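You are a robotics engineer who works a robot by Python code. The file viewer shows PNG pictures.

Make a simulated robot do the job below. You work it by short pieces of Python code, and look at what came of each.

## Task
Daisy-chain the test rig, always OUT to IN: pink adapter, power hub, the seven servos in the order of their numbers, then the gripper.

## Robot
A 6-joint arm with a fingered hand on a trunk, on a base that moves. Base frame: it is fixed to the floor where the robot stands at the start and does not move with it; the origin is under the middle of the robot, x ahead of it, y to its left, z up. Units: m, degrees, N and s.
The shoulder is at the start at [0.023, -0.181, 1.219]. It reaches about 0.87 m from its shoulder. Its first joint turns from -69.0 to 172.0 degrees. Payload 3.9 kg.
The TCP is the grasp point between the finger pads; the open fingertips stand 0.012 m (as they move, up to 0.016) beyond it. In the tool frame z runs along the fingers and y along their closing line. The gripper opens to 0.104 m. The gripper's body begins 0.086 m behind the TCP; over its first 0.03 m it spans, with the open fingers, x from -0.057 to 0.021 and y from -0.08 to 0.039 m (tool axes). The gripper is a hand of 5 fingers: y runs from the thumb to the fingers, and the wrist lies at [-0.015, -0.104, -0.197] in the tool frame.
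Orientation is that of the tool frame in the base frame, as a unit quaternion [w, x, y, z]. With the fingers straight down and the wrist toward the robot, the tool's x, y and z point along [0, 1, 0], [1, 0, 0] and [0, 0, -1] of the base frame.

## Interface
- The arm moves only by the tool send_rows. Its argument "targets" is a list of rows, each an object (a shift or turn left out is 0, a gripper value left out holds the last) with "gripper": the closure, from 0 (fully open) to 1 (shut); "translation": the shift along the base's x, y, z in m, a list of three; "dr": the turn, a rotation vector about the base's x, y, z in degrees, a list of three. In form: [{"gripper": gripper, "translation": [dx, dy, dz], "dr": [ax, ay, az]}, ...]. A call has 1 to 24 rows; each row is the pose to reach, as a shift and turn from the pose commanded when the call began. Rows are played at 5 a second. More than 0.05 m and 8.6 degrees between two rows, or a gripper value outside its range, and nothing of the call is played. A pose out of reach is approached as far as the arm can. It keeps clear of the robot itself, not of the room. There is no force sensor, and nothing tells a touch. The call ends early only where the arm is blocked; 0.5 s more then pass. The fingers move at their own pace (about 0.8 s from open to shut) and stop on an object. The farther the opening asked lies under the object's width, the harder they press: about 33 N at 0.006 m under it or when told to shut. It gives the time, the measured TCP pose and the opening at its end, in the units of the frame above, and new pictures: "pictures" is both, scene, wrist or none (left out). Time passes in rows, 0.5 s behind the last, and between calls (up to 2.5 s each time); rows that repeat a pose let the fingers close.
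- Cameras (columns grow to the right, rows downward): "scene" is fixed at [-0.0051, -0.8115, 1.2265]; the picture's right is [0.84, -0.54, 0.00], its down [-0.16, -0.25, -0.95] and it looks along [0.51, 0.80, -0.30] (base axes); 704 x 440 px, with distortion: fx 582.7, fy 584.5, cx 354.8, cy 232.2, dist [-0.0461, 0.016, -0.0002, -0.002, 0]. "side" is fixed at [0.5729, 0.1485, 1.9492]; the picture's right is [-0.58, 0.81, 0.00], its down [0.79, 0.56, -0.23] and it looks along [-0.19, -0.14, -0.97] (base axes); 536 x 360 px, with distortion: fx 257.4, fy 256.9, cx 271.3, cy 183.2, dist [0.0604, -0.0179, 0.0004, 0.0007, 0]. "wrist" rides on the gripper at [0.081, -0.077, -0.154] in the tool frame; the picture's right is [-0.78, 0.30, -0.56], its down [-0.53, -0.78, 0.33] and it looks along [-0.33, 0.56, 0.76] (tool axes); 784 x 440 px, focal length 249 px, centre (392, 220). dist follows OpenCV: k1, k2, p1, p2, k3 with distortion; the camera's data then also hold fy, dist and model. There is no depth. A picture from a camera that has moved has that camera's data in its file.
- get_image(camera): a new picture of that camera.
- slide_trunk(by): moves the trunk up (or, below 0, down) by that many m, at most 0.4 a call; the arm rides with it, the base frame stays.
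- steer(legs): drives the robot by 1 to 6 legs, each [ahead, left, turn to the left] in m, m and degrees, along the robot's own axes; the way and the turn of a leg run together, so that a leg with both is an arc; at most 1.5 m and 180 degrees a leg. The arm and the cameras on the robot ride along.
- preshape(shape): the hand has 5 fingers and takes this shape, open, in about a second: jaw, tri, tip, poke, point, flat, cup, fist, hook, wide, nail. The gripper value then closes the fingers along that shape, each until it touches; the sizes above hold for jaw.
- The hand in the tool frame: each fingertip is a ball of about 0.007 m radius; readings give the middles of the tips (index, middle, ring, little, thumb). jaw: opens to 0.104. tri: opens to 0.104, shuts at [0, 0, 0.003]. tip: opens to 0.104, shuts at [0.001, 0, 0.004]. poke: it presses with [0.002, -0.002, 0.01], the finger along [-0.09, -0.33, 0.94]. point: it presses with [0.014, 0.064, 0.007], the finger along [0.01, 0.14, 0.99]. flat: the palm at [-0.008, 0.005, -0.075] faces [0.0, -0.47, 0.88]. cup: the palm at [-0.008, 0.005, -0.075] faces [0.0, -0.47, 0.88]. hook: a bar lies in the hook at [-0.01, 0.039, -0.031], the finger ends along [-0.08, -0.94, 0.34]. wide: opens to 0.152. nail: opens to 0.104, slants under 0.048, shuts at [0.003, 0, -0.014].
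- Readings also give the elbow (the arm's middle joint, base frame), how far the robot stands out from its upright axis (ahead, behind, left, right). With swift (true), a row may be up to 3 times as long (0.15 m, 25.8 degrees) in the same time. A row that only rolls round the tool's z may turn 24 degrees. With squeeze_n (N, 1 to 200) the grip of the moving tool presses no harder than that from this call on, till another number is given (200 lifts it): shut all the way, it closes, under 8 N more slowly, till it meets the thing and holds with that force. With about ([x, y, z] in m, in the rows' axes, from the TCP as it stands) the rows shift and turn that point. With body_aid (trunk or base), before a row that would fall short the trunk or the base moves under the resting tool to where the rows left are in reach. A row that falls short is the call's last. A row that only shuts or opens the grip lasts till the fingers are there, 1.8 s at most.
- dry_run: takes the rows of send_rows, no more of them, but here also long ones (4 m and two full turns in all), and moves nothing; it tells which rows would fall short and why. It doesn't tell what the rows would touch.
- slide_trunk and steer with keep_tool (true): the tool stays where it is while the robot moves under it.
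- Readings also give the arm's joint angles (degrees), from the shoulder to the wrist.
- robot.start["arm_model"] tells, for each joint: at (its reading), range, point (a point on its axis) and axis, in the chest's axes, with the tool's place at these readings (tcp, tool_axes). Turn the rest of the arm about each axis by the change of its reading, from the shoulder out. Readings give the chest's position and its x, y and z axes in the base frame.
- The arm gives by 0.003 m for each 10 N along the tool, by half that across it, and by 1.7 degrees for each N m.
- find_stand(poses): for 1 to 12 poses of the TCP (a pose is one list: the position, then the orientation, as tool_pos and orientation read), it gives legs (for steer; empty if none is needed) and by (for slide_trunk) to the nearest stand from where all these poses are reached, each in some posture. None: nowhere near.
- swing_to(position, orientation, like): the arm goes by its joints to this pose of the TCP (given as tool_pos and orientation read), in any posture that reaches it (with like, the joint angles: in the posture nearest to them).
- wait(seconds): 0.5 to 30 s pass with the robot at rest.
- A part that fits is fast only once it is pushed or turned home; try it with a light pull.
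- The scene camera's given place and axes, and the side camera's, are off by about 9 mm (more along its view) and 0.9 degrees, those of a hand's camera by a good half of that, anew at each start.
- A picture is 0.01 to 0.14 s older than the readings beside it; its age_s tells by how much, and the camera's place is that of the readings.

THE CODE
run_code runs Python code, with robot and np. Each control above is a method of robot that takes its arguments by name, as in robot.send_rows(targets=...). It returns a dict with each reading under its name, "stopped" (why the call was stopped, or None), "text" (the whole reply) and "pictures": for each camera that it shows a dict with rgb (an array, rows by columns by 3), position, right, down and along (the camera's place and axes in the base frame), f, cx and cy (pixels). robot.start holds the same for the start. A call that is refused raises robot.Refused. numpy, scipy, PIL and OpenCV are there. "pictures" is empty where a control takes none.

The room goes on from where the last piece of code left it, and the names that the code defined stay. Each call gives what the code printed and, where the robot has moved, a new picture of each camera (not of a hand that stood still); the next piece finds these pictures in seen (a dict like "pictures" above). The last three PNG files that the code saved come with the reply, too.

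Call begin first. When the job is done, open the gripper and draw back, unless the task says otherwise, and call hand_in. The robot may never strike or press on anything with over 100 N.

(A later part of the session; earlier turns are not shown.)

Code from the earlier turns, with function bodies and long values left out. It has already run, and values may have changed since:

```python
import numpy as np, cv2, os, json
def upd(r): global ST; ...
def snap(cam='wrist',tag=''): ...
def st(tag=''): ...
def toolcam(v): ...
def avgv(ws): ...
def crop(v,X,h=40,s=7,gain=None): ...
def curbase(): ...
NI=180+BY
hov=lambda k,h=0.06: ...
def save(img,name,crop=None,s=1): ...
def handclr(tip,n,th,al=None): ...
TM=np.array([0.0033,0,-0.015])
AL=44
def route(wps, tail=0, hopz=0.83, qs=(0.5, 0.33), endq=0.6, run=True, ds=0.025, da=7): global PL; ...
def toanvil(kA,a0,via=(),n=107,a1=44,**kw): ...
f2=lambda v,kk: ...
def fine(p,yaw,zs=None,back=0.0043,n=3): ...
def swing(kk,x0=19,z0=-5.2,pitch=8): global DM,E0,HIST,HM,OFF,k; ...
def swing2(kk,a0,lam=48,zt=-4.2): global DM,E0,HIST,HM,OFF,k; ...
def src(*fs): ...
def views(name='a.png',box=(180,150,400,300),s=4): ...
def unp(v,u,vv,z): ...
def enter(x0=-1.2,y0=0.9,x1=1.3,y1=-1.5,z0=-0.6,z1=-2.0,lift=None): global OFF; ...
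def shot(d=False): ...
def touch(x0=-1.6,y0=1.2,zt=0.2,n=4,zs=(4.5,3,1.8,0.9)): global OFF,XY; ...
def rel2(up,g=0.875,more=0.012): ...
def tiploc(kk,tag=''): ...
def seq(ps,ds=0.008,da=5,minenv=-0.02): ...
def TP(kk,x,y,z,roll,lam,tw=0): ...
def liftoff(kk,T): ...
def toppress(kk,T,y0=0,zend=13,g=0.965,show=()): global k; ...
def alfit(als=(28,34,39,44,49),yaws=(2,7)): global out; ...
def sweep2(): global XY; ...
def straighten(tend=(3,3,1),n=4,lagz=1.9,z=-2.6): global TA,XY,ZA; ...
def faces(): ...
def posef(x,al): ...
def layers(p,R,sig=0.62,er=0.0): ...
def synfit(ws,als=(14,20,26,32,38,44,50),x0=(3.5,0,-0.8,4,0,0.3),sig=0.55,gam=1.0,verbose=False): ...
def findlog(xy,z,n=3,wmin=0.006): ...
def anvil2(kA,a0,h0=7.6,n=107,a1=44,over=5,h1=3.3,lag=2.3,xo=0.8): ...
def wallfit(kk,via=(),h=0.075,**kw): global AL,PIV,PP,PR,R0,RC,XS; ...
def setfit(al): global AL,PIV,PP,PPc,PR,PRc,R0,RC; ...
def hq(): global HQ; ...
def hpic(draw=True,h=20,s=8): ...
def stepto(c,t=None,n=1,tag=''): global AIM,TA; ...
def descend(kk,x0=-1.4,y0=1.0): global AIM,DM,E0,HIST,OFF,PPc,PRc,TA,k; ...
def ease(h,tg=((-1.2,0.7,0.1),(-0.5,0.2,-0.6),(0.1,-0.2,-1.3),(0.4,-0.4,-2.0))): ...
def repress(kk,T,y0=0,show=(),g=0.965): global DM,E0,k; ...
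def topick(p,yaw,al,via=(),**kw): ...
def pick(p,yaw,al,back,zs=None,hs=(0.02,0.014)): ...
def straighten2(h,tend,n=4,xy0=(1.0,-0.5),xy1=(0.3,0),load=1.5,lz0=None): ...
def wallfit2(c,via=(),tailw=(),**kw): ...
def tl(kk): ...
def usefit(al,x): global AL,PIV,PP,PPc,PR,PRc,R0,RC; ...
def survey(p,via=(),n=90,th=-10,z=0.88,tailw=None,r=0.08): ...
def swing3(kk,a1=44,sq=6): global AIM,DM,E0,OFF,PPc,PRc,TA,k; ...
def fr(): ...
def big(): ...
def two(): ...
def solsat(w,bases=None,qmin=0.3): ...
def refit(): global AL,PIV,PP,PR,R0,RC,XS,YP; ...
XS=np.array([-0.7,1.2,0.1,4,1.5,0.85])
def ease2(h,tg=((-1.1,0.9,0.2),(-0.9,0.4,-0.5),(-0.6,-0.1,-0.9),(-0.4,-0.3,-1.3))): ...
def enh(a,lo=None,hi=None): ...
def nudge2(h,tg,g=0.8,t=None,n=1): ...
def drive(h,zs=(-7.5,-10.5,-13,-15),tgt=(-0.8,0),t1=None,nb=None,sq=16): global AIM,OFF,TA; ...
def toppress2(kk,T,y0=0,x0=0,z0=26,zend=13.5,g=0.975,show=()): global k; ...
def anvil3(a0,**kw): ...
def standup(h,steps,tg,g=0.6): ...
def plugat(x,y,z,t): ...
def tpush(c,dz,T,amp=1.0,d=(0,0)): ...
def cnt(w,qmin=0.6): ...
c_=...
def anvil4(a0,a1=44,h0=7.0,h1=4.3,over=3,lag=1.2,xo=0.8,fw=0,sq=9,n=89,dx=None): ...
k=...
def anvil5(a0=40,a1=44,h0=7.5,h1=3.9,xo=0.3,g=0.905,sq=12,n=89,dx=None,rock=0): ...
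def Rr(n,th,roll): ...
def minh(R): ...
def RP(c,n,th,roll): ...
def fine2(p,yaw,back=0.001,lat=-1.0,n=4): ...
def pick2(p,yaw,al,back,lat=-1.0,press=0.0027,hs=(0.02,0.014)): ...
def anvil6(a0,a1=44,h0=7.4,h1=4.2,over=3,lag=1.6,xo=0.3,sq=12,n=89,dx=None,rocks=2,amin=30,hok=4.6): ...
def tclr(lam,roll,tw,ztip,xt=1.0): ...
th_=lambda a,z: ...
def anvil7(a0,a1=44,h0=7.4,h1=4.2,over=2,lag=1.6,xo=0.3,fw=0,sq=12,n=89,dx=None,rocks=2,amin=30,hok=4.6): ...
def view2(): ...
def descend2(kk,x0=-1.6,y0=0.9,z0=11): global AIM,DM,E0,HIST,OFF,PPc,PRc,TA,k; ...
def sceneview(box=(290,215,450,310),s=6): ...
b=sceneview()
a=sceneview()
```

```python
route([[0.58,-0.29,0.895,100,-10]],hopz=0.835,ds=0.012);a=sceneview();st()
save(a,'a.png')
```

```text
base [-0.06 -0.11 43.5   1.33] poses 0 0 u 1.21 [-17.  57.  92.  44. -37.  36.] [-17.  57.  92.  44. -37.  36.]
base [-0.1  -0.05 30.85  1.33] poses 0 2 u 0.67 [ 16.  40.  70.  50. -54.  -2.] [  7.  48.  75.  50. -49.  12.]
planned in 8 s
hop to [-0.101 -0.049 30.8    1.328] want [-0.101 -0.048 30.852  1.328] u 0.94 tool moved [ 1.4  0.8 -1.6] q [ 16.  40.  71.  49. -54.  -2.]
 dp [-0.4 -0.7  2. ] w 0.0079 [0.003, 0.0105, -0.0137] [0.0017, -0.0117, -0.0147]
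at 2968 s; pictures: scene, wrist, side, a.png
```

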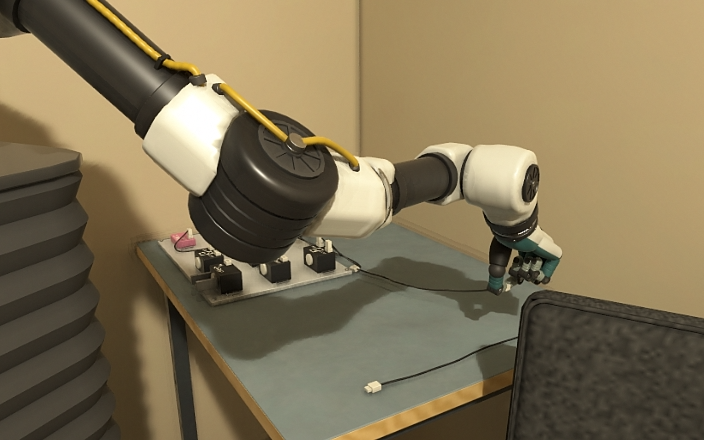

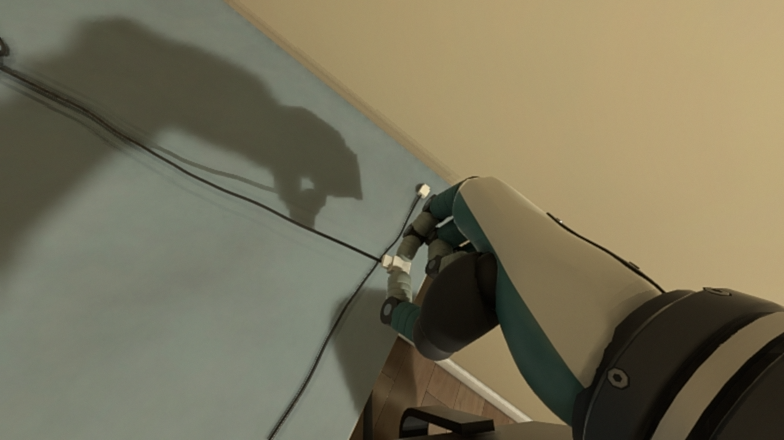

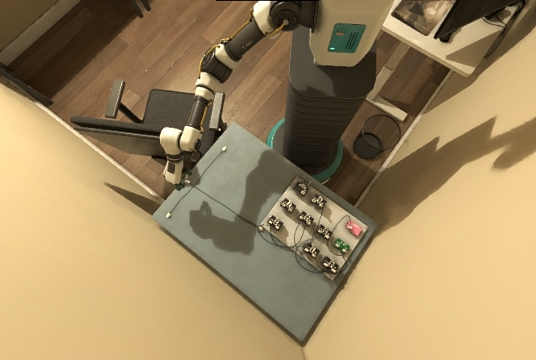

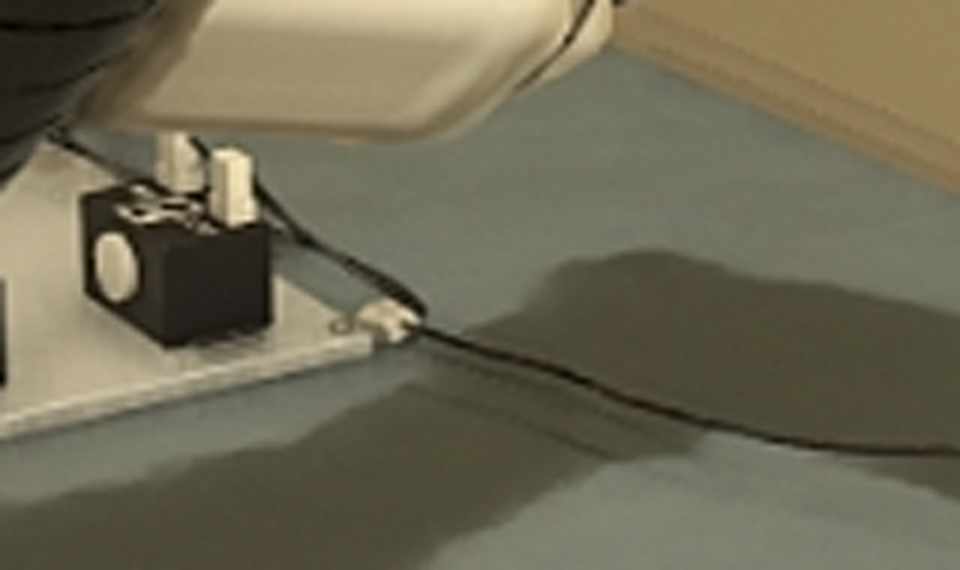

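```python
a=sceneview((300,225,400,290),9)
route([[0.585,-0.255,0.88,105,-10]],hopz=0.835,ds=0.012);b=sceneview((300,225,400,290),9);w=avgv([snap(),snap()]);sd=snap('side')
save(np.vstack([a,b]),'a.png');save(np.hstack([cv2.resize(np.clip(w['rgb'],0,255).astype(np.uint8)[0:140,0:180],None,fx=4,fy=4,interpolation=cv2.INTER_CUBIC),cv2.resize(sd['rgb'][205:275,235:305],None,fx=8,fy=8,interpolation=cv2.INTER_CUBIC)]),'b.png');st()
```

```text
same stand, u 0.67
planned in 0 s
 dp [ 0.7 -0.5  2.2] w 0.0079 [0.003, 0.0105, -0.0137] [0.0017, -0.0117, -0.0147]
at 2970 s; pictures: scene, wrist, side, a.png, b.png
```

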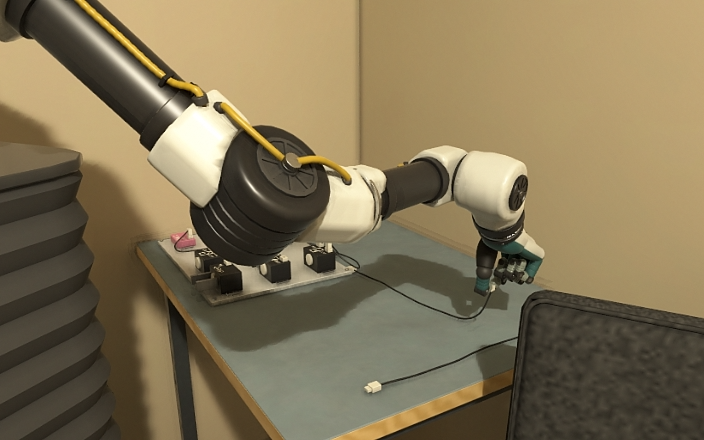

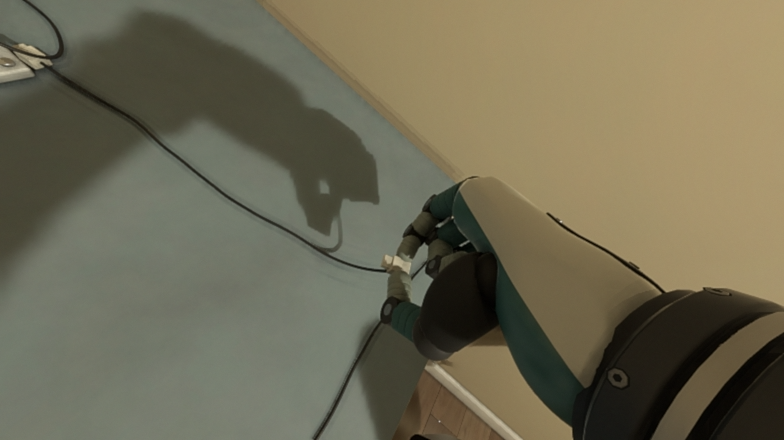

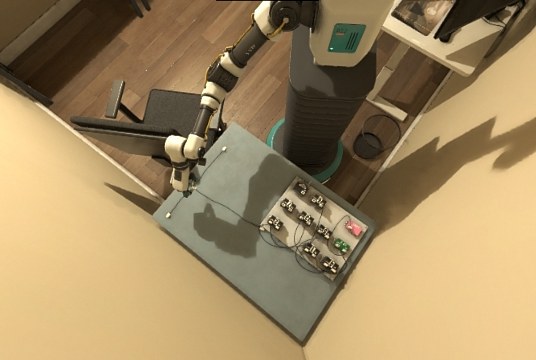

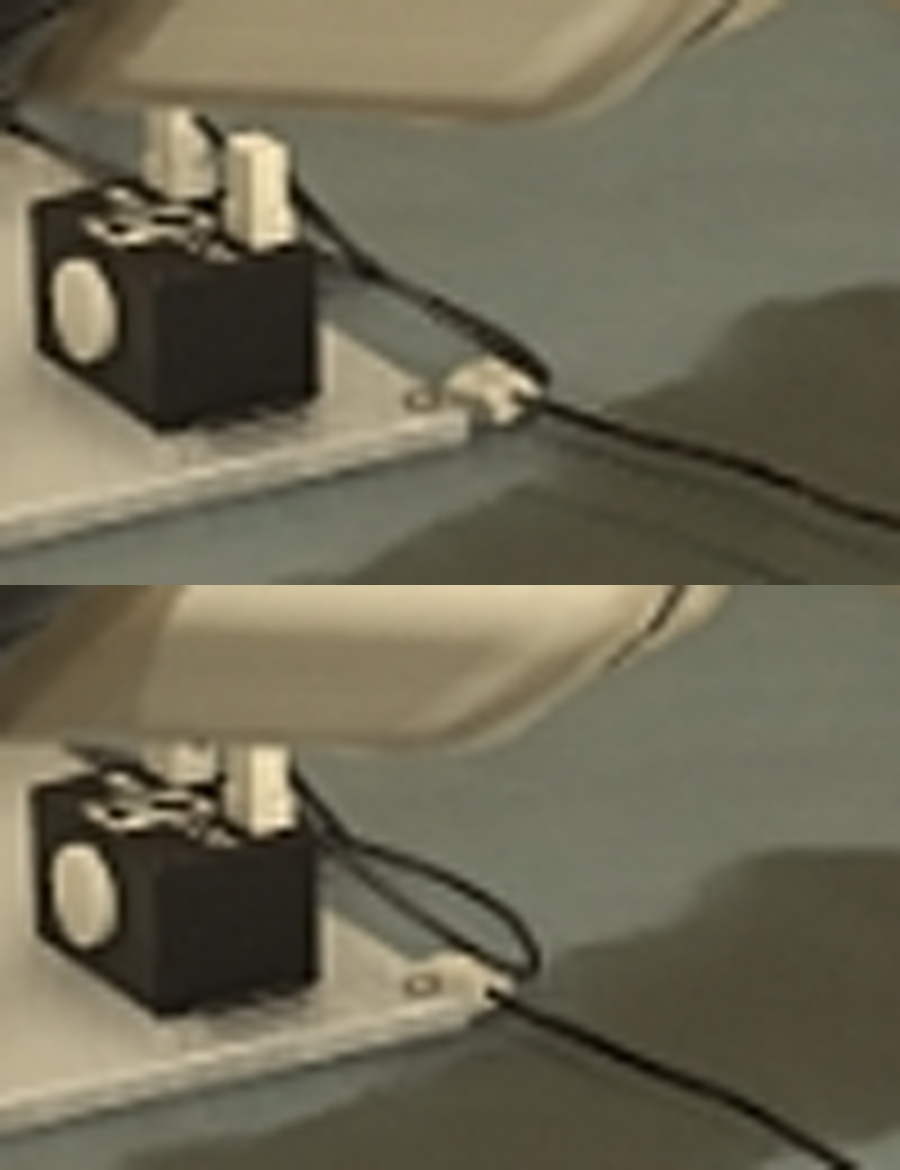

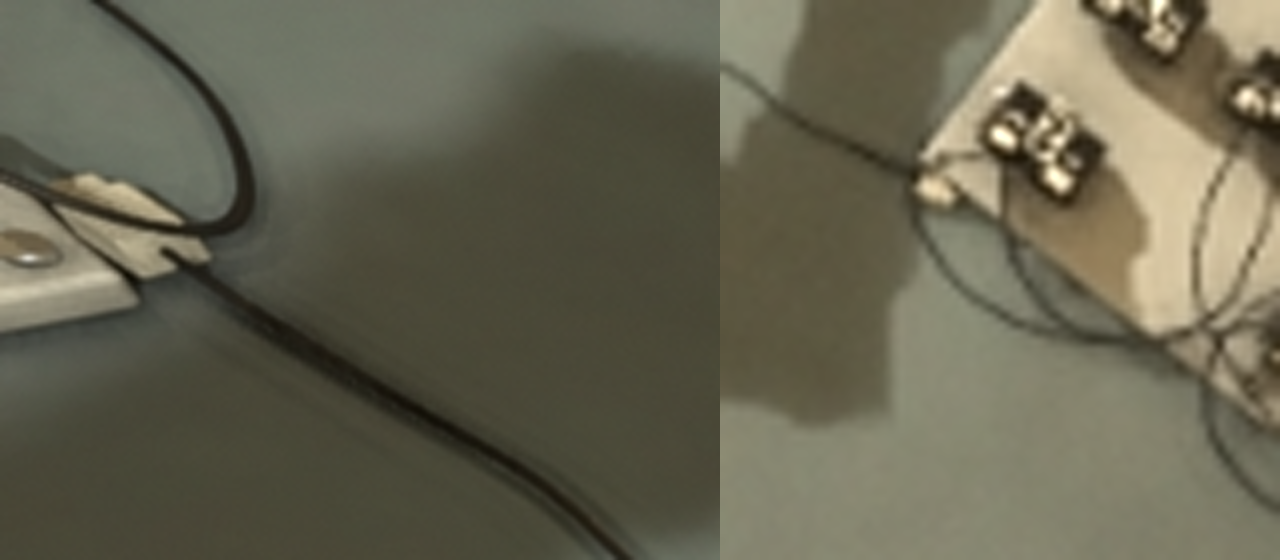

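```python
def wview(): return cv2.resize(np.clip(avgv([snap(),snap()])['rgb'],0,255).astype(np.uint8)[0:130,0:150],None,fx=4,fy=4,interpolation=cv2.INTER_CUBIC)
route([[0.585,-0.255,0.85,105,-10]],hopz=0.9,ds=0.012);a=wview()
route([[0.585,-0.285,0.84,105,-10]],hopz=0.9,ds=0.008);b=wview();c_=sceneview((300,225,400,290),9)
save(np.hstack([a,b]),'b.png');save(c_,'a.png');st()
```

```text
no plan
cover [528 513]
no plan
planned in 10 s
Traceback (most recent call last):
  File "code535", line 2, in <module>
    route([[0.585,-0.255,0.85,105,-10]],hopz=0.9,ds=0.012);a=wview()
    ~~~~~^^^^^^^^^^^^^^^^^^^^^^^^^^^^^^^^^^^^^^^^^^^^^^^^^
RuntimeError: no plan
at 2970 s; pictures: none, as the robot has not moved
```

```python
route([[0.585,-0.255,0.85,100,-10],[0.585,-0.285,0.84,95,-10],[0.58,-0.31,0.84,92,-10]],tail=2,hopz=0.84,ds=0.012);a=wview()
route([[0.585,-0.285,0.84,95,-10]],hopz=0.9,ds=0.008);b=wview();c_=sceneview((300,225,400,290),9)
save(np.hstack([a,b]),'b.png');save(c_,'a.png');st()
```

```text
no plan
cover [528 523   0   0]
hop 1 392 392 reach 1 of 3
hop 2 700 82 reach 1 of 3
hop 3 700 82 reach 1 of 3
hop 4 700 83 reach 1 of 3
no plan
planned in 35 s
Traceback (most recent call last):
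  File "code536", line 1, in <module>
    route([[0.585,-0.255,0.85,100,-10],[0.585,-0.285,0.84,95,-10],[0.58,-0.31,0.84,92,-10]],tail=2,hopz=0.84,ds=0.012);a=wview()
    ~~~~~^^^^^^^^^^^^^^^^^^^^^^^^^^^^^^^^^^^^^^^^^^^^^^^^^^^^^^^^^^^^^^^^^^^^^^^^^^^^^^^^^^^^^^^^^^^^^^^^^^^^^^^^^^^^^
RuntimeError: no plan
at 2970 s; pictures: none, as the robot has not moved
```

```python
for w_ in ([0.585,-0.28,0.87,100,-10],[0.585,-0.30,0.89,100,-10],[0.55,-0.30,0.87,100,-10],[0.52,-0.30,0.86,100,-10],[0.48,-0.30,0.86,100,-10],[0.45,-0.31,0.85,100,-10],[0.66,-0.27,0.87,100,-10],[0.585,-0.30,0.85,100,20],[0.585,-0.30,0.85,60,10]):
    print(w_,cnt(w_),np.round(handclr(w_[:3],w_[3],w_[4],0),3))
```

```text
[0.585, -0.28, 0.87, 100, -10] 0/0 [0.022 2.   ]
[0.585, -0.3, 0.89, 100, -10] 0/0 [0.007 2.   ]
[0.55, -0.3, 0.87, 100, -10] 0/0 [0.002 2.   ]
[0.52, -0.3, 0.86, 100, -10] 0/0 [0.002 2.   ]
[0.48, -0.3, 0.86, 100, -10] 0/0 [0.002 2.   ]
[0.45, -0.31, 0.85, 100, -10] 0/0 [-0.008  2.   ]
[0.66, -0.27, 0.87, 100, -10] 0/0 [0.032 2.   ]
[0.585, -0.3, 0.85, 100, 20] 26/31 [ 0.054 11.   ]
[0.585, -0.3, 0.85, 60, 10] 3/55 [0.045 6.   ]
at 2970 s; pictures: none, as the robot has not moved
```

```python
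route([[0.585,-0.255,0.87,100,15],[0.585,-0.255,0.84,100,20],[0.585,-0.285,0.835,100,20],[0.585,-0.32,0.835,100,22]],tail=2,hopz=0.84,ds=0.012);a=sceneview((300,225,400,290),8)
route([[0.585,-0.29,0.835,100,20]],hopz=0.9,ds=0.008);b=sceneview((300,225,400,290),8)
save(np.vstack([a,b]),'a.png');st();sd=snap('side');save(cv2.resize(sd['rgb'][195:275,225:305],None,fx=8,fy=8,interpolation=cv2.INTER_CUBIC),'b.png')
```

```text
same stand, u 0.89
planned in 0 s
same stand, u 1.3
planned in 0 s
 dp [-1.8 -1.8  1.2] w 0.0079 [0.003, 0.0105, -0.0137] [0.0017, -0.0117, -0.0147]
at 2974 s; pictures: scene, wrist, side, a.png, b.png
```

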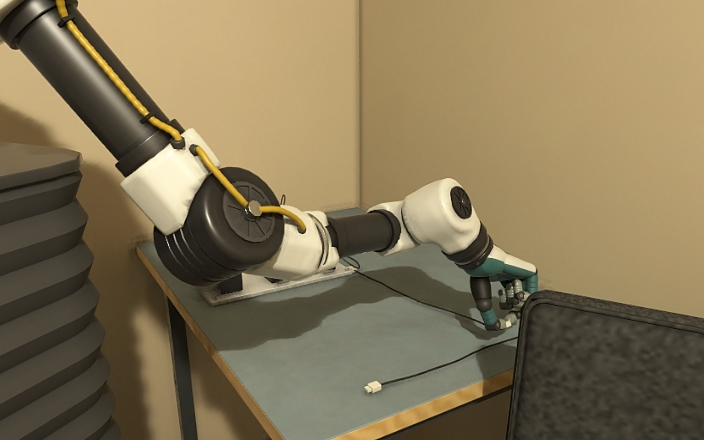

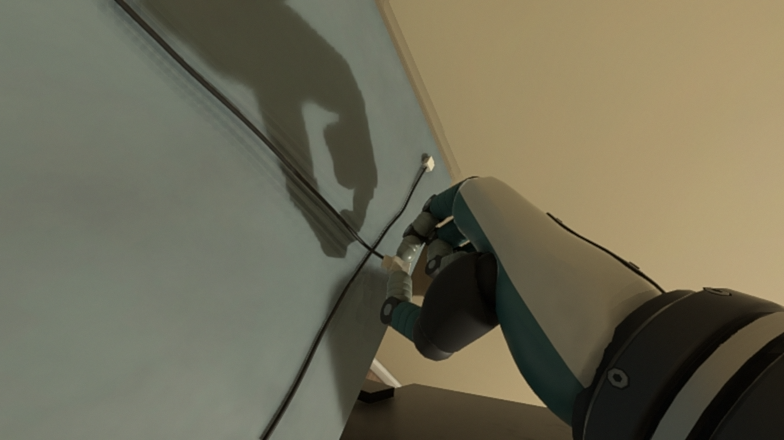

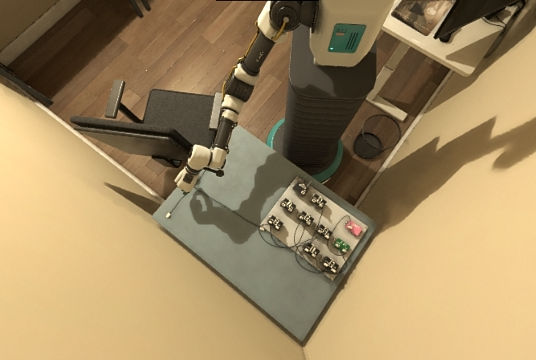

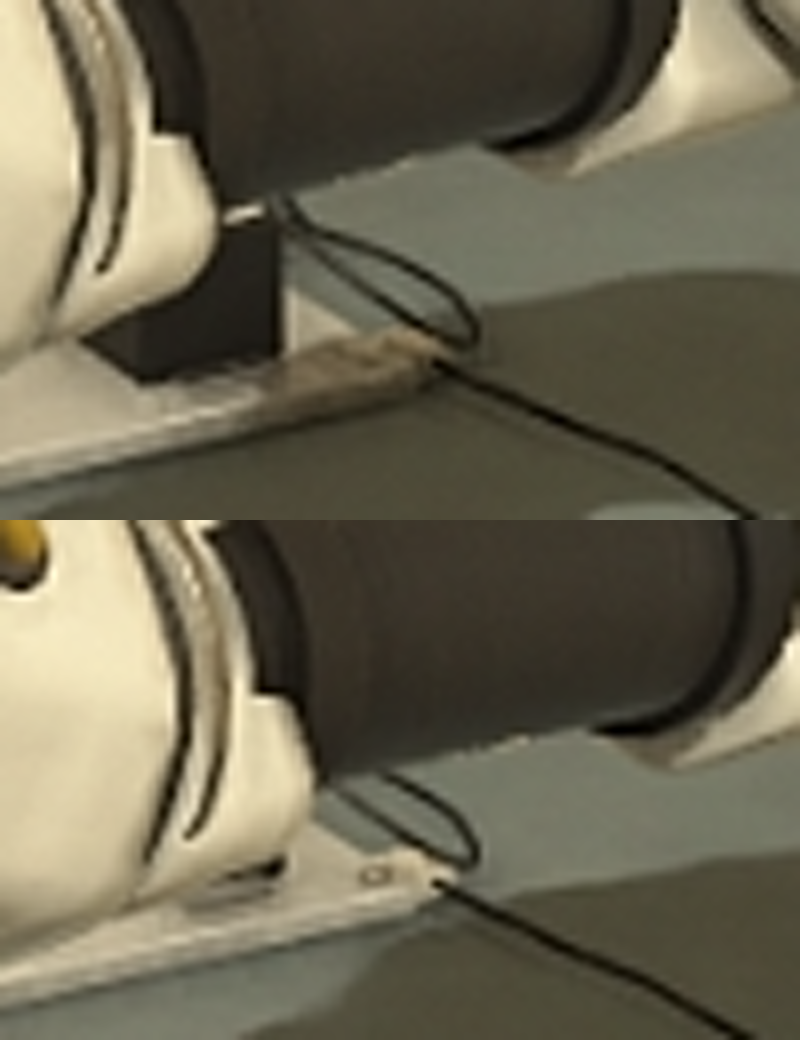

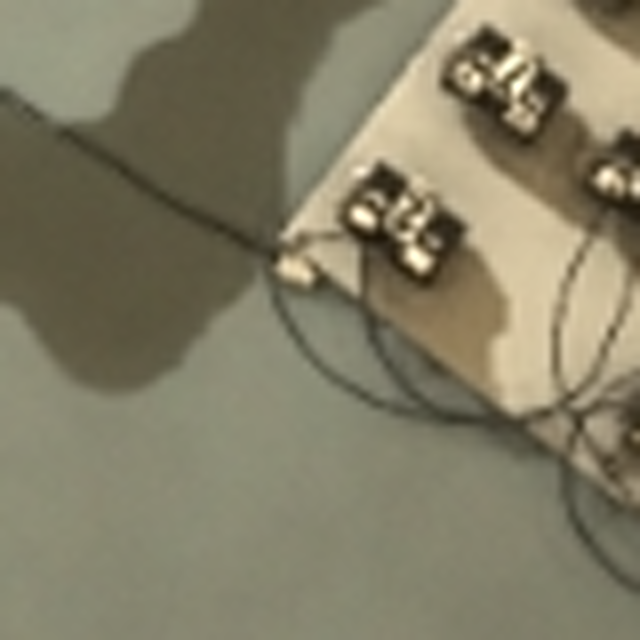

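```python
route([[0.585,-0.32,0.835,100,24]],hopz=0.9,ds=0.006);b=sceneview((300,225,400,290),8)
save(b,'a.png');st();sd=snap('side');save(cv2.resize(sd['rgb'][195:275,225:305],None,fx=8,fy=8,interpolation=cv2.INTER_CUBIC),'b.png')
```

```text
same stand, u 1.3
planned in 0 s
 dp [-1.  -0.3  1.6] w 0.0079 [0.003, 0.0105, -0.0137] [0.0017, -0.0117, -0.0147]
at 2976 s; pictures: scene, wrist, side, a.png, b.png
```

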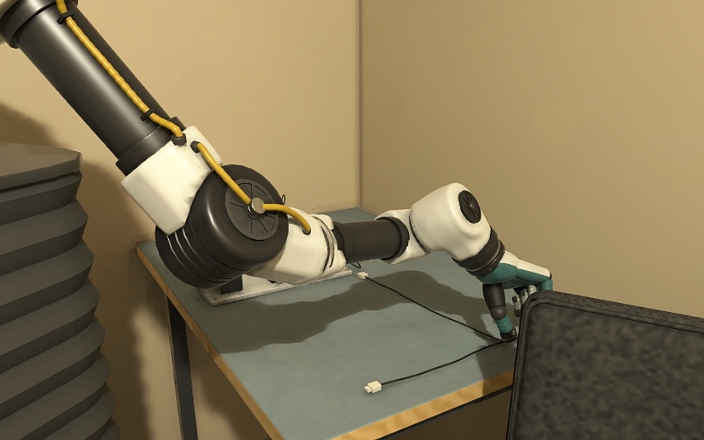

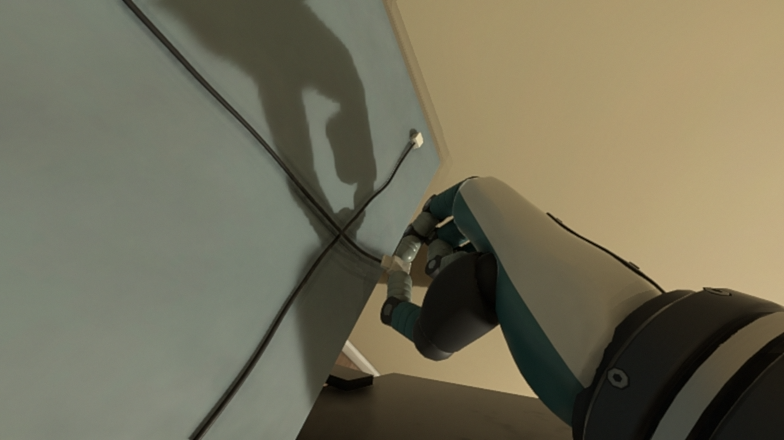

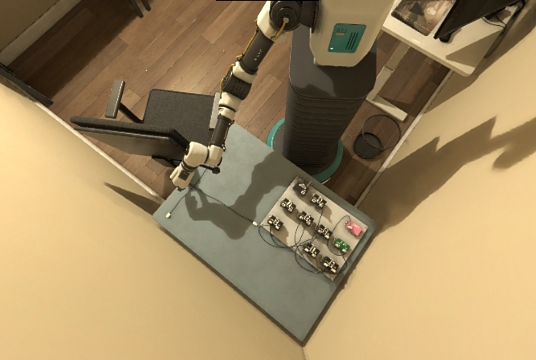

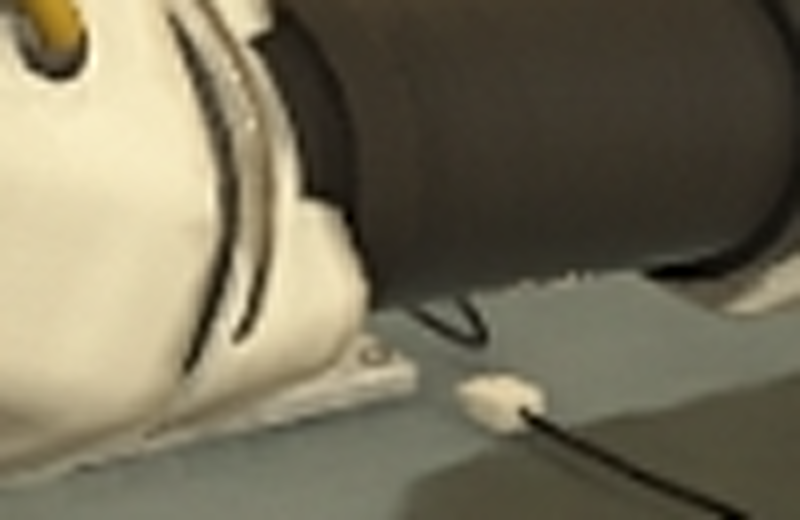

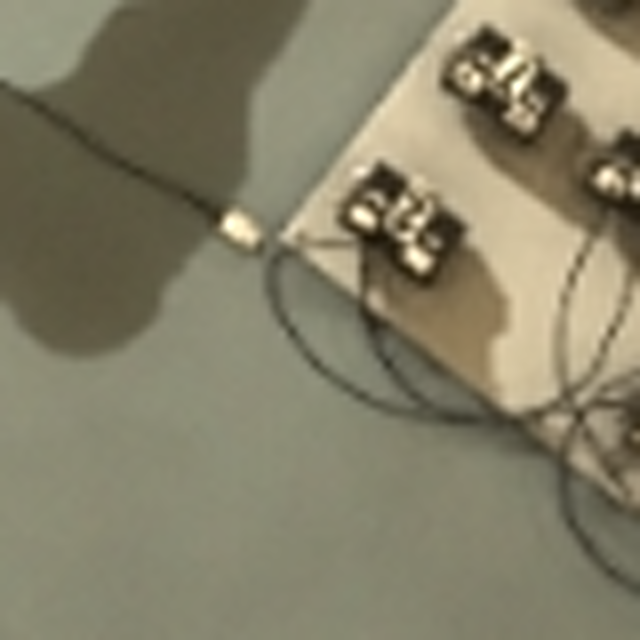

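```python
route([[0.585,-0.30,0.89,100,20],[0.58,-0.22,1.0,100,5],[0.57,-0.13,1.12,100,-8],[0.55,-0.07,1.225,100,-10],[0.46,-0.06,1.225,100,-10]],hopz=0.88);upd(robot.wait(seconds=3));st();print(curbase())
```

```text
base [-0.1  -0.05 30.8   1.33] poses 0 6 u 1.3 [ 12.  32.  63.  -1. -46.  15.] [ 16.  40.  93.  23. -75.  21.]
base [-0.2  -0.28 36.34  1.33] poses 6 18 u 1.15 [ 52.  13.  45.  -7. -63.  18.] [ 62.  -4.  73. -12. -97.  27.]
planned in 7 s
hop to [-0.199 -0.279 36.4    1.328] want [-0.201 -0.279 36.343  1.33 ] u 0.94 tool moved [3.6 5.7 1.3] q [ 52.  13.  47.  -8. -65.  18.]
 dp [ 0.9  0.6 -0.1] w 0.0079 [0.003, 0.0105, -0.0137] [0.0026, -0.0125, -0.0162]
[-0.199  -0.279  36.4     1.3271]
at 2993 s; pictures: scene, wrist, side
```

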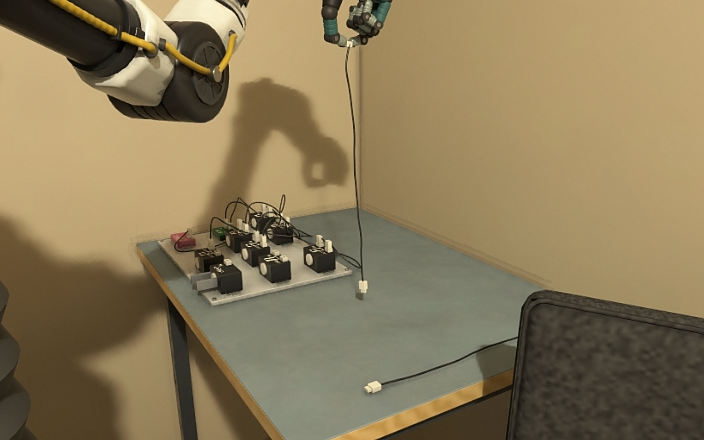

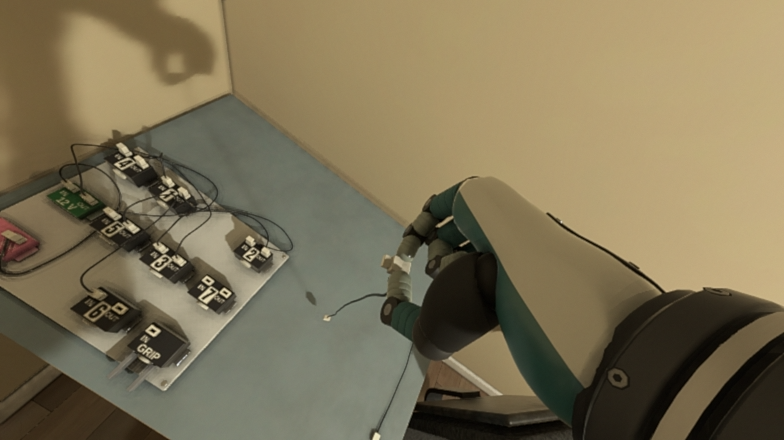

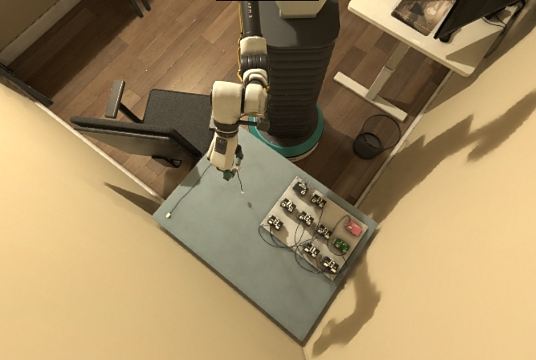

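```python
route([[0.45,-0.07,1.195,100,-10],[0.48,-0.045,1.15,100,-10],[0.53,-0.005,1.08,97,-10],[0.55,0.02,1.0,95,-12],[0.50,0.05,0.95,92,-12]],hopz=0.88,ds=0.02);st()
tv=toolcam(avgv([snap(),snap()]));save(np.hstack([sceneview((280,240,440,340),5),cv2.resize(crop(tv,TM,30,8)[0],(500,500))]),'a.png');print(curbase())
```

```text
base [-0.2  -0.28 36.4   1.33] poses 0 3 u 1.15 [ 62.  -3.  75. -11. -99.  27.] [ 57.  -3.  68. -11. -87.  29.]
base [-0.19 -0.27 49.59  1.33] poses 3 12 u 1.18 [ 46.  14.  87.  -2. -97.  35.] [ 49.   4.  41. -19. -57.  56.]
planned in 7 s
hop to [-0.186 -0.269 49.9    1.328] want [-0.186 -0.271 49.595  1.33 ] u 0.94 tool moved [-1.9 -0.2  0.7] q [ 46.  14.  88.  -2. -99.  35.]
 dp [-1.3  0.2 -1.8] w 0.0079 [0.003, 0.0105, -0.0137] [0.0026, -0.0125, -0.0162]
[-0.1865 -0.2688 49.9     1.3284]
at 3002 s; pictures: scene, wrist, side, a.png
```

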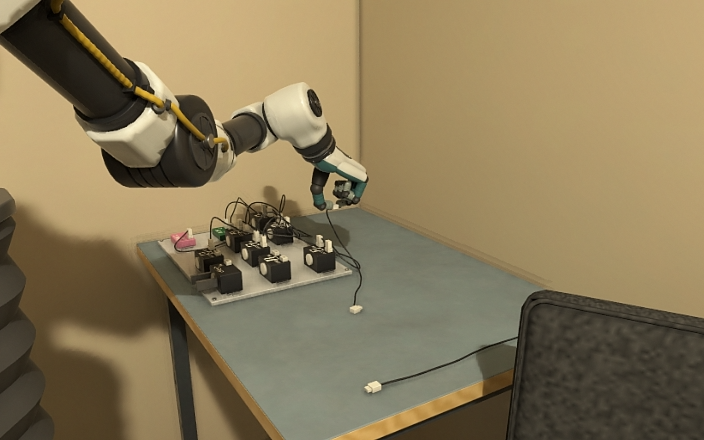

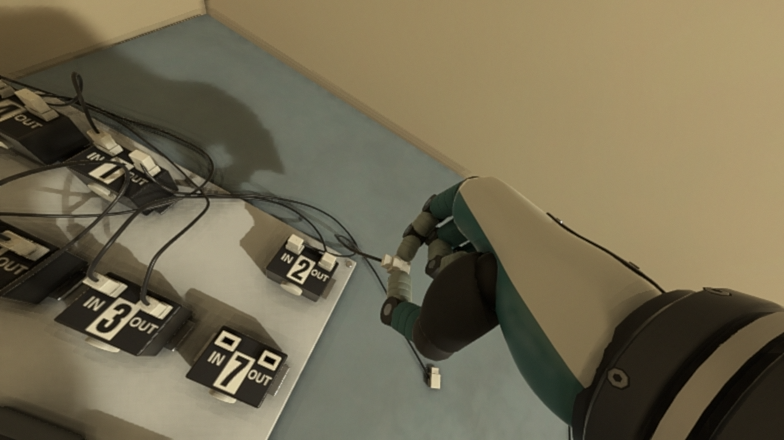

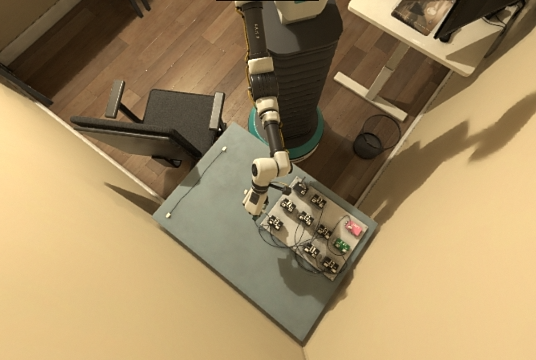

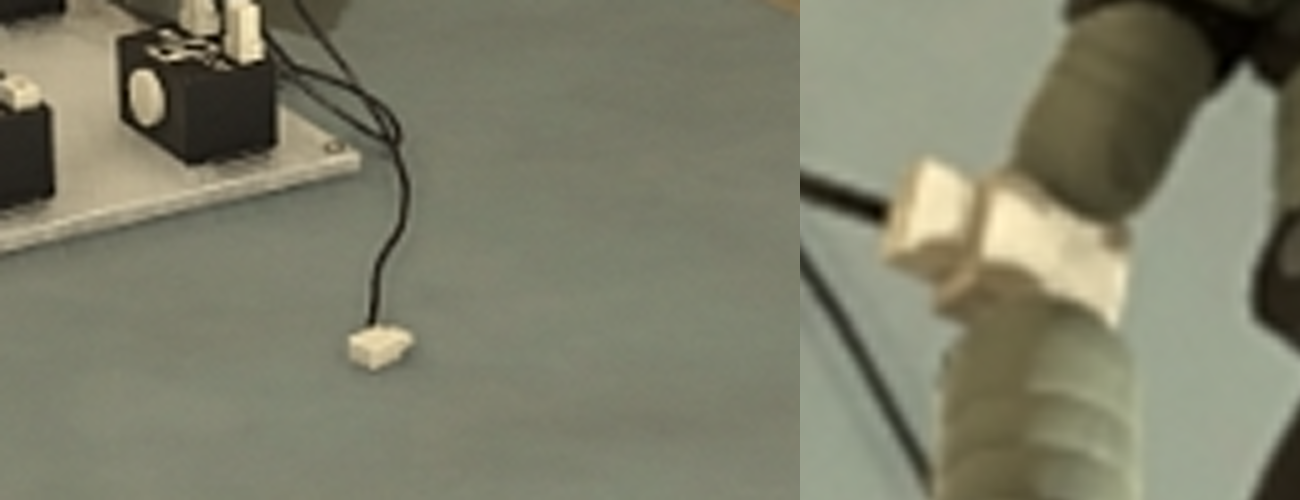

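```python
toanvil('7O',10,[[0.45,0.01,0.91,89,-10],[0.42,0.02,0.875,89,-10],[0.42,0.07,0.872,89,-10]],n=89,hopz=0.85);st()
tv=toolcam(avgv([snap(),snap()]));save(crop(tv,TM,30,8)[0],'a.png');print(curbase())
```

```text
base [-0.19 -0.27 49.9   1.33] poses 0 0 u 1.27 [ 48.   4.  43. -18. -58.  55.] [ 48.   4.  43. -18. -58.  55.]
base [-0.24 -0.19 60.36  1.17] poses 0 14 u 1.3 [ 43.  35.  82.   9. -89.  51.] [ 16.  33. 100.  12. -59.  85.]
planned in 7 s
hop to [-0.244 -0.197 60.     1.167] want [-0.243 -0.193 60.361  1.17 ] u 0.94 tool moved [ 1.1 -4.4  0.6] q [ 43.  35.  83.   9. -90.  51.]
 dp [-1.2 -1.  -1.6] w 0.0079 [0.003, 0.0105, -0.0137] [0.0026, -0.0125, -0.0162]
[-0.2438 -0.1974 60.      1.168 ]
at 3011 s; pictures: scene, wrist, side, a.png
```

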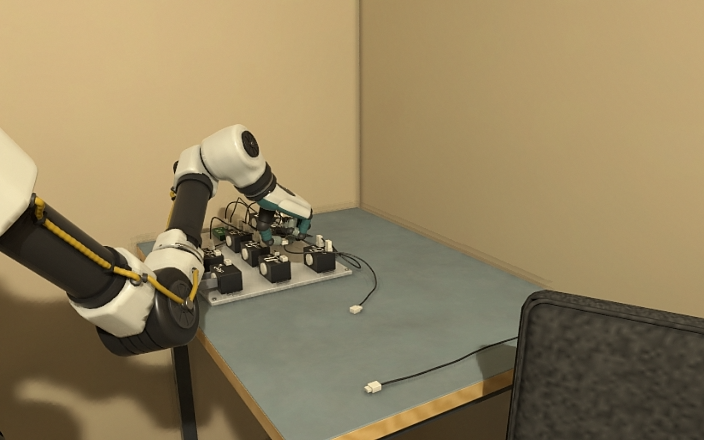

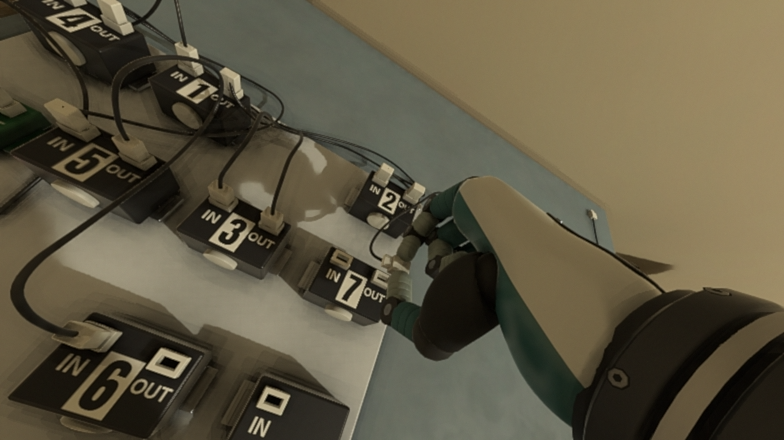

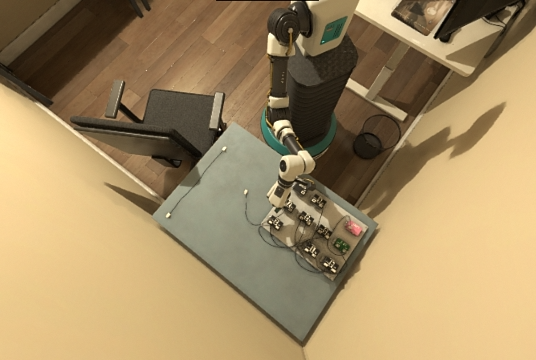

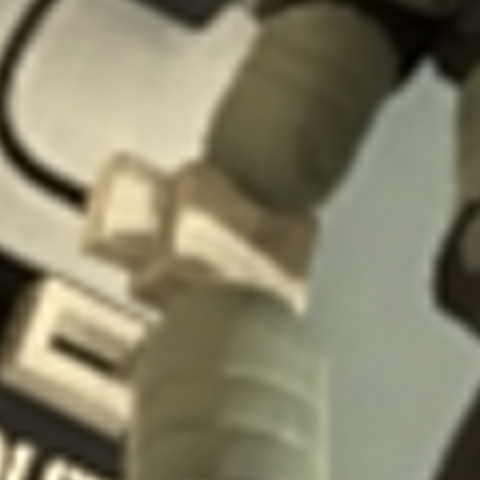

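```python
h,im=anvil7(8,xo=0.5,fw=0,h1=4.2,sq=12);save(im,'a.png')
```

```text
loc e [ 1.  -0.4 -1.7] d [ 0.7 -0.8 -0.1 -0.  -0.   0.1] (77, 96, array([0.1 , 0.09, 0.24, 0.08, 0.09, 0.03]))
loc e [ 0.3 -0.9 -2.5] d [ 1.  -0.5  0.1  0.  -0.   0.1] (70, 89, array([0.09, 0.08, 0.23, 0.08, 0.09, 0.03]))
loc e [-0.2 -0.7 -0.7] d [-0.3 -0.5  0.4 -0.2  0.   0. ] (93, 123, array([0.13, 0.17, 0.28, 0.07, 0.08, 0.04]))
pass tip mid over rim [-0.8 -0.5  4.1] lag 1.4 0.0082
loc e [ 0.2  0.  -1.3] d [-0.2 -1.8 -0.1 -0.   0.2  0.2] (85, 114, array([0.14, 0.18, 0.32, 0.08, 0.11, 0.04]))
shut tip mid over rim [-0.5  0.2  4.1] lag 0.8 0.0076
lifted dp [-1.6 -2.2 -0.6] w 0.0077 [0.0032, 0.0098, -0.0146] [0.0023, -0.011, -0.0149]
at 3021 s; pictures: scene, wrist, side, a.png
```

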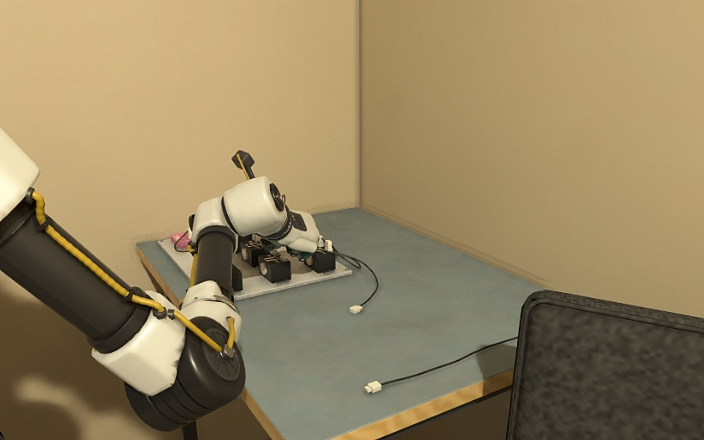

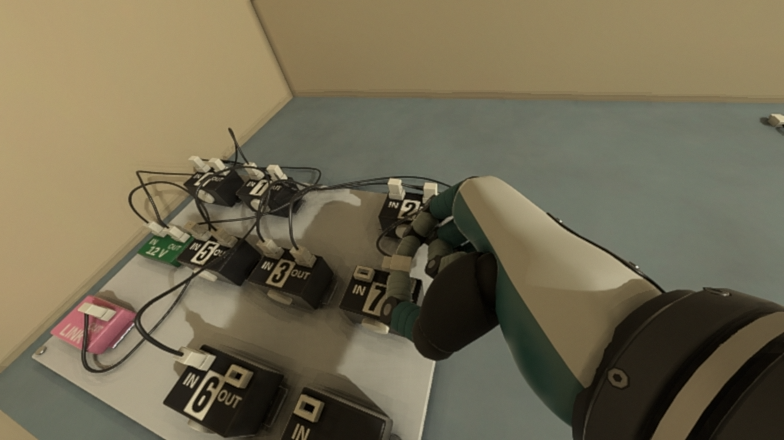

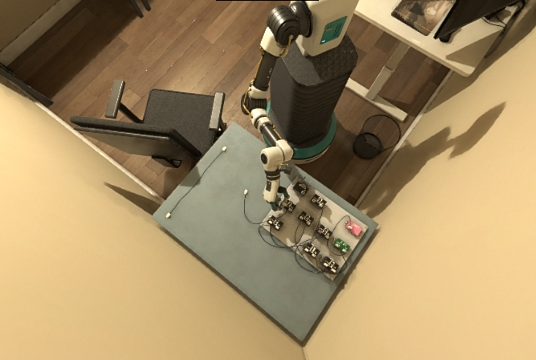

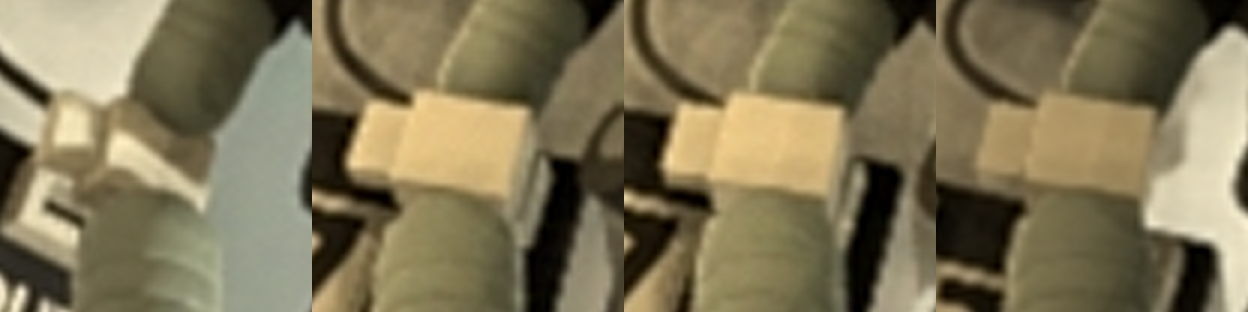

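```python
ZP=-0.2;kk='6O'
route([[0.425,0.08,0.93,92,-38],[0.42,0.07,0.985,115,-20],[0.38,0.12,0.975,160,20],[0.34,0.18,0.955,NI+16,55]]+tl(kk),tail=3,hopz=0.86,endq=0.75);st();im=refit();save(im,'a.png');print(AL,np.round(XS,1),curbase())
```

```text
base [-0.24 -0.2  60.    1.17] poses 0 0 u 1.3 [ 17.  32.  99.  11. -59.  84.] [ 17.  32.  99.  11. -59.  84.]
base [-0.32 -0.3  66.33  1.17] poses 0 25 u 1.3 [ 37.  30.  69.  11. -50.  76.] [ 47.   9.  61. -14. -48. -37.]
planned in 10 s
hop to [-0.315 -0.305 66.2    1.167] want [-0.318 -0.298 66.335  1.167] u 0.94 tool moved [ 0.  -4.9 -0.1] q [ 37.  30.  70.  11. -51.  76.]
 dp [-0.8  0.8 -0.5] w 0.0077 [0.0032, 0.0098, -0.0146] [0.0023, -0.011, -0.0149]
26:314 32:255 38:226 44:222 50:265 56:277 | alpha 41.4 x [ 0.3  0.1 -0.5  4.7  2.2  1. ]
YP 0.5999999999999999
41.43735284894305 [ 0.3  0.1 -0.5  4.7  2.2  1. ] [-0.3153 -0.3047 66.2     1.1672]
at 3033 s; pictures: scene, wrist, side, a.png
```

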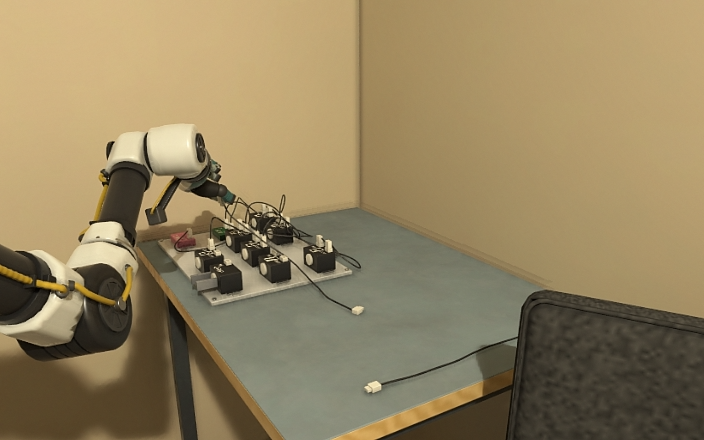

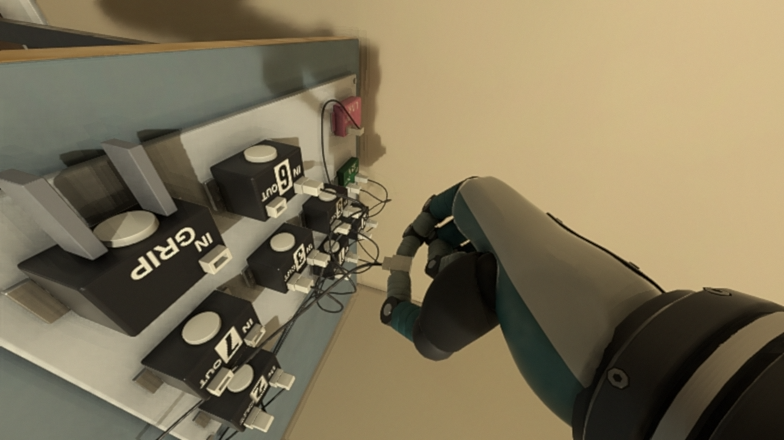

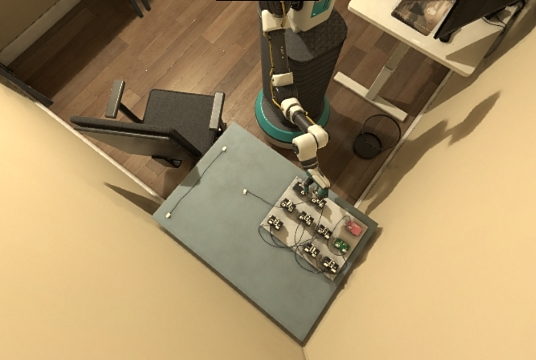

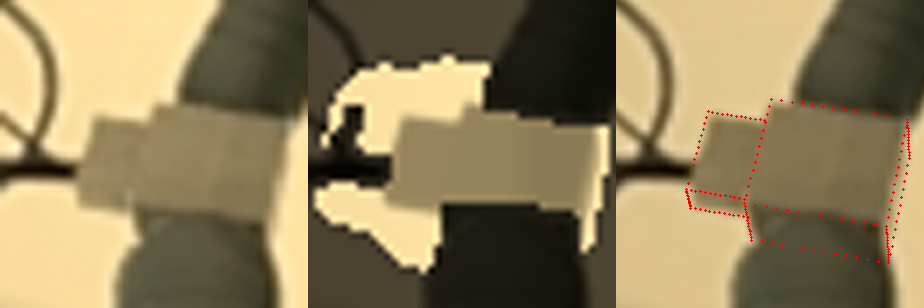

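```python
route([[*hov(kk,0.04),NI,42],[*hov(kk,0.0),NI,30],[*hov(kk,-0.008),NI,50]],tail=2,hopz=0.86)
TI=(7,18,0);h=descend(kk,x0=-1.7,y0=0.7);save(np.hstack([big(),np.vstack([cv2.resize(hpic(False,40,5),(384,384)),cv2.resize(f2(HQ['v'],k),(384,384))])]),'a.png')
```

```text
same stand, u 1.3
planned in 0 s
loc e [ 0.1  0.2 -0.5] d [ 1.7 -1.1 -1.2  0.   0.   0. ] (64, 82, array([0.42, 0.14, 0.24, 0.08, 0.08, 0.06]))
 aim [-1.7  0.7  9. ] hand [-1.59  2.01  9.24] lag [0.1 1.3 0.3] 49 0.0077
 aim [-1.8 -0.3  5.4] hand [-1.49  0.69  4.92] lag [ 0.3  1.  -0.5] 48 0.0077
 aim [-2.  -0.3  3.8] hand [-1.66  0.17  2.89] lag [ 0.3  0.5 -0.9] 50 0.0077
 aim [-2.   0.1  2.7] hand [-1.94  0.35  1.62] lag [ 0.1  0.2 -1.1] 43 0.0077
at 3039 s; pictures: scene, wrist, side, a.png
```

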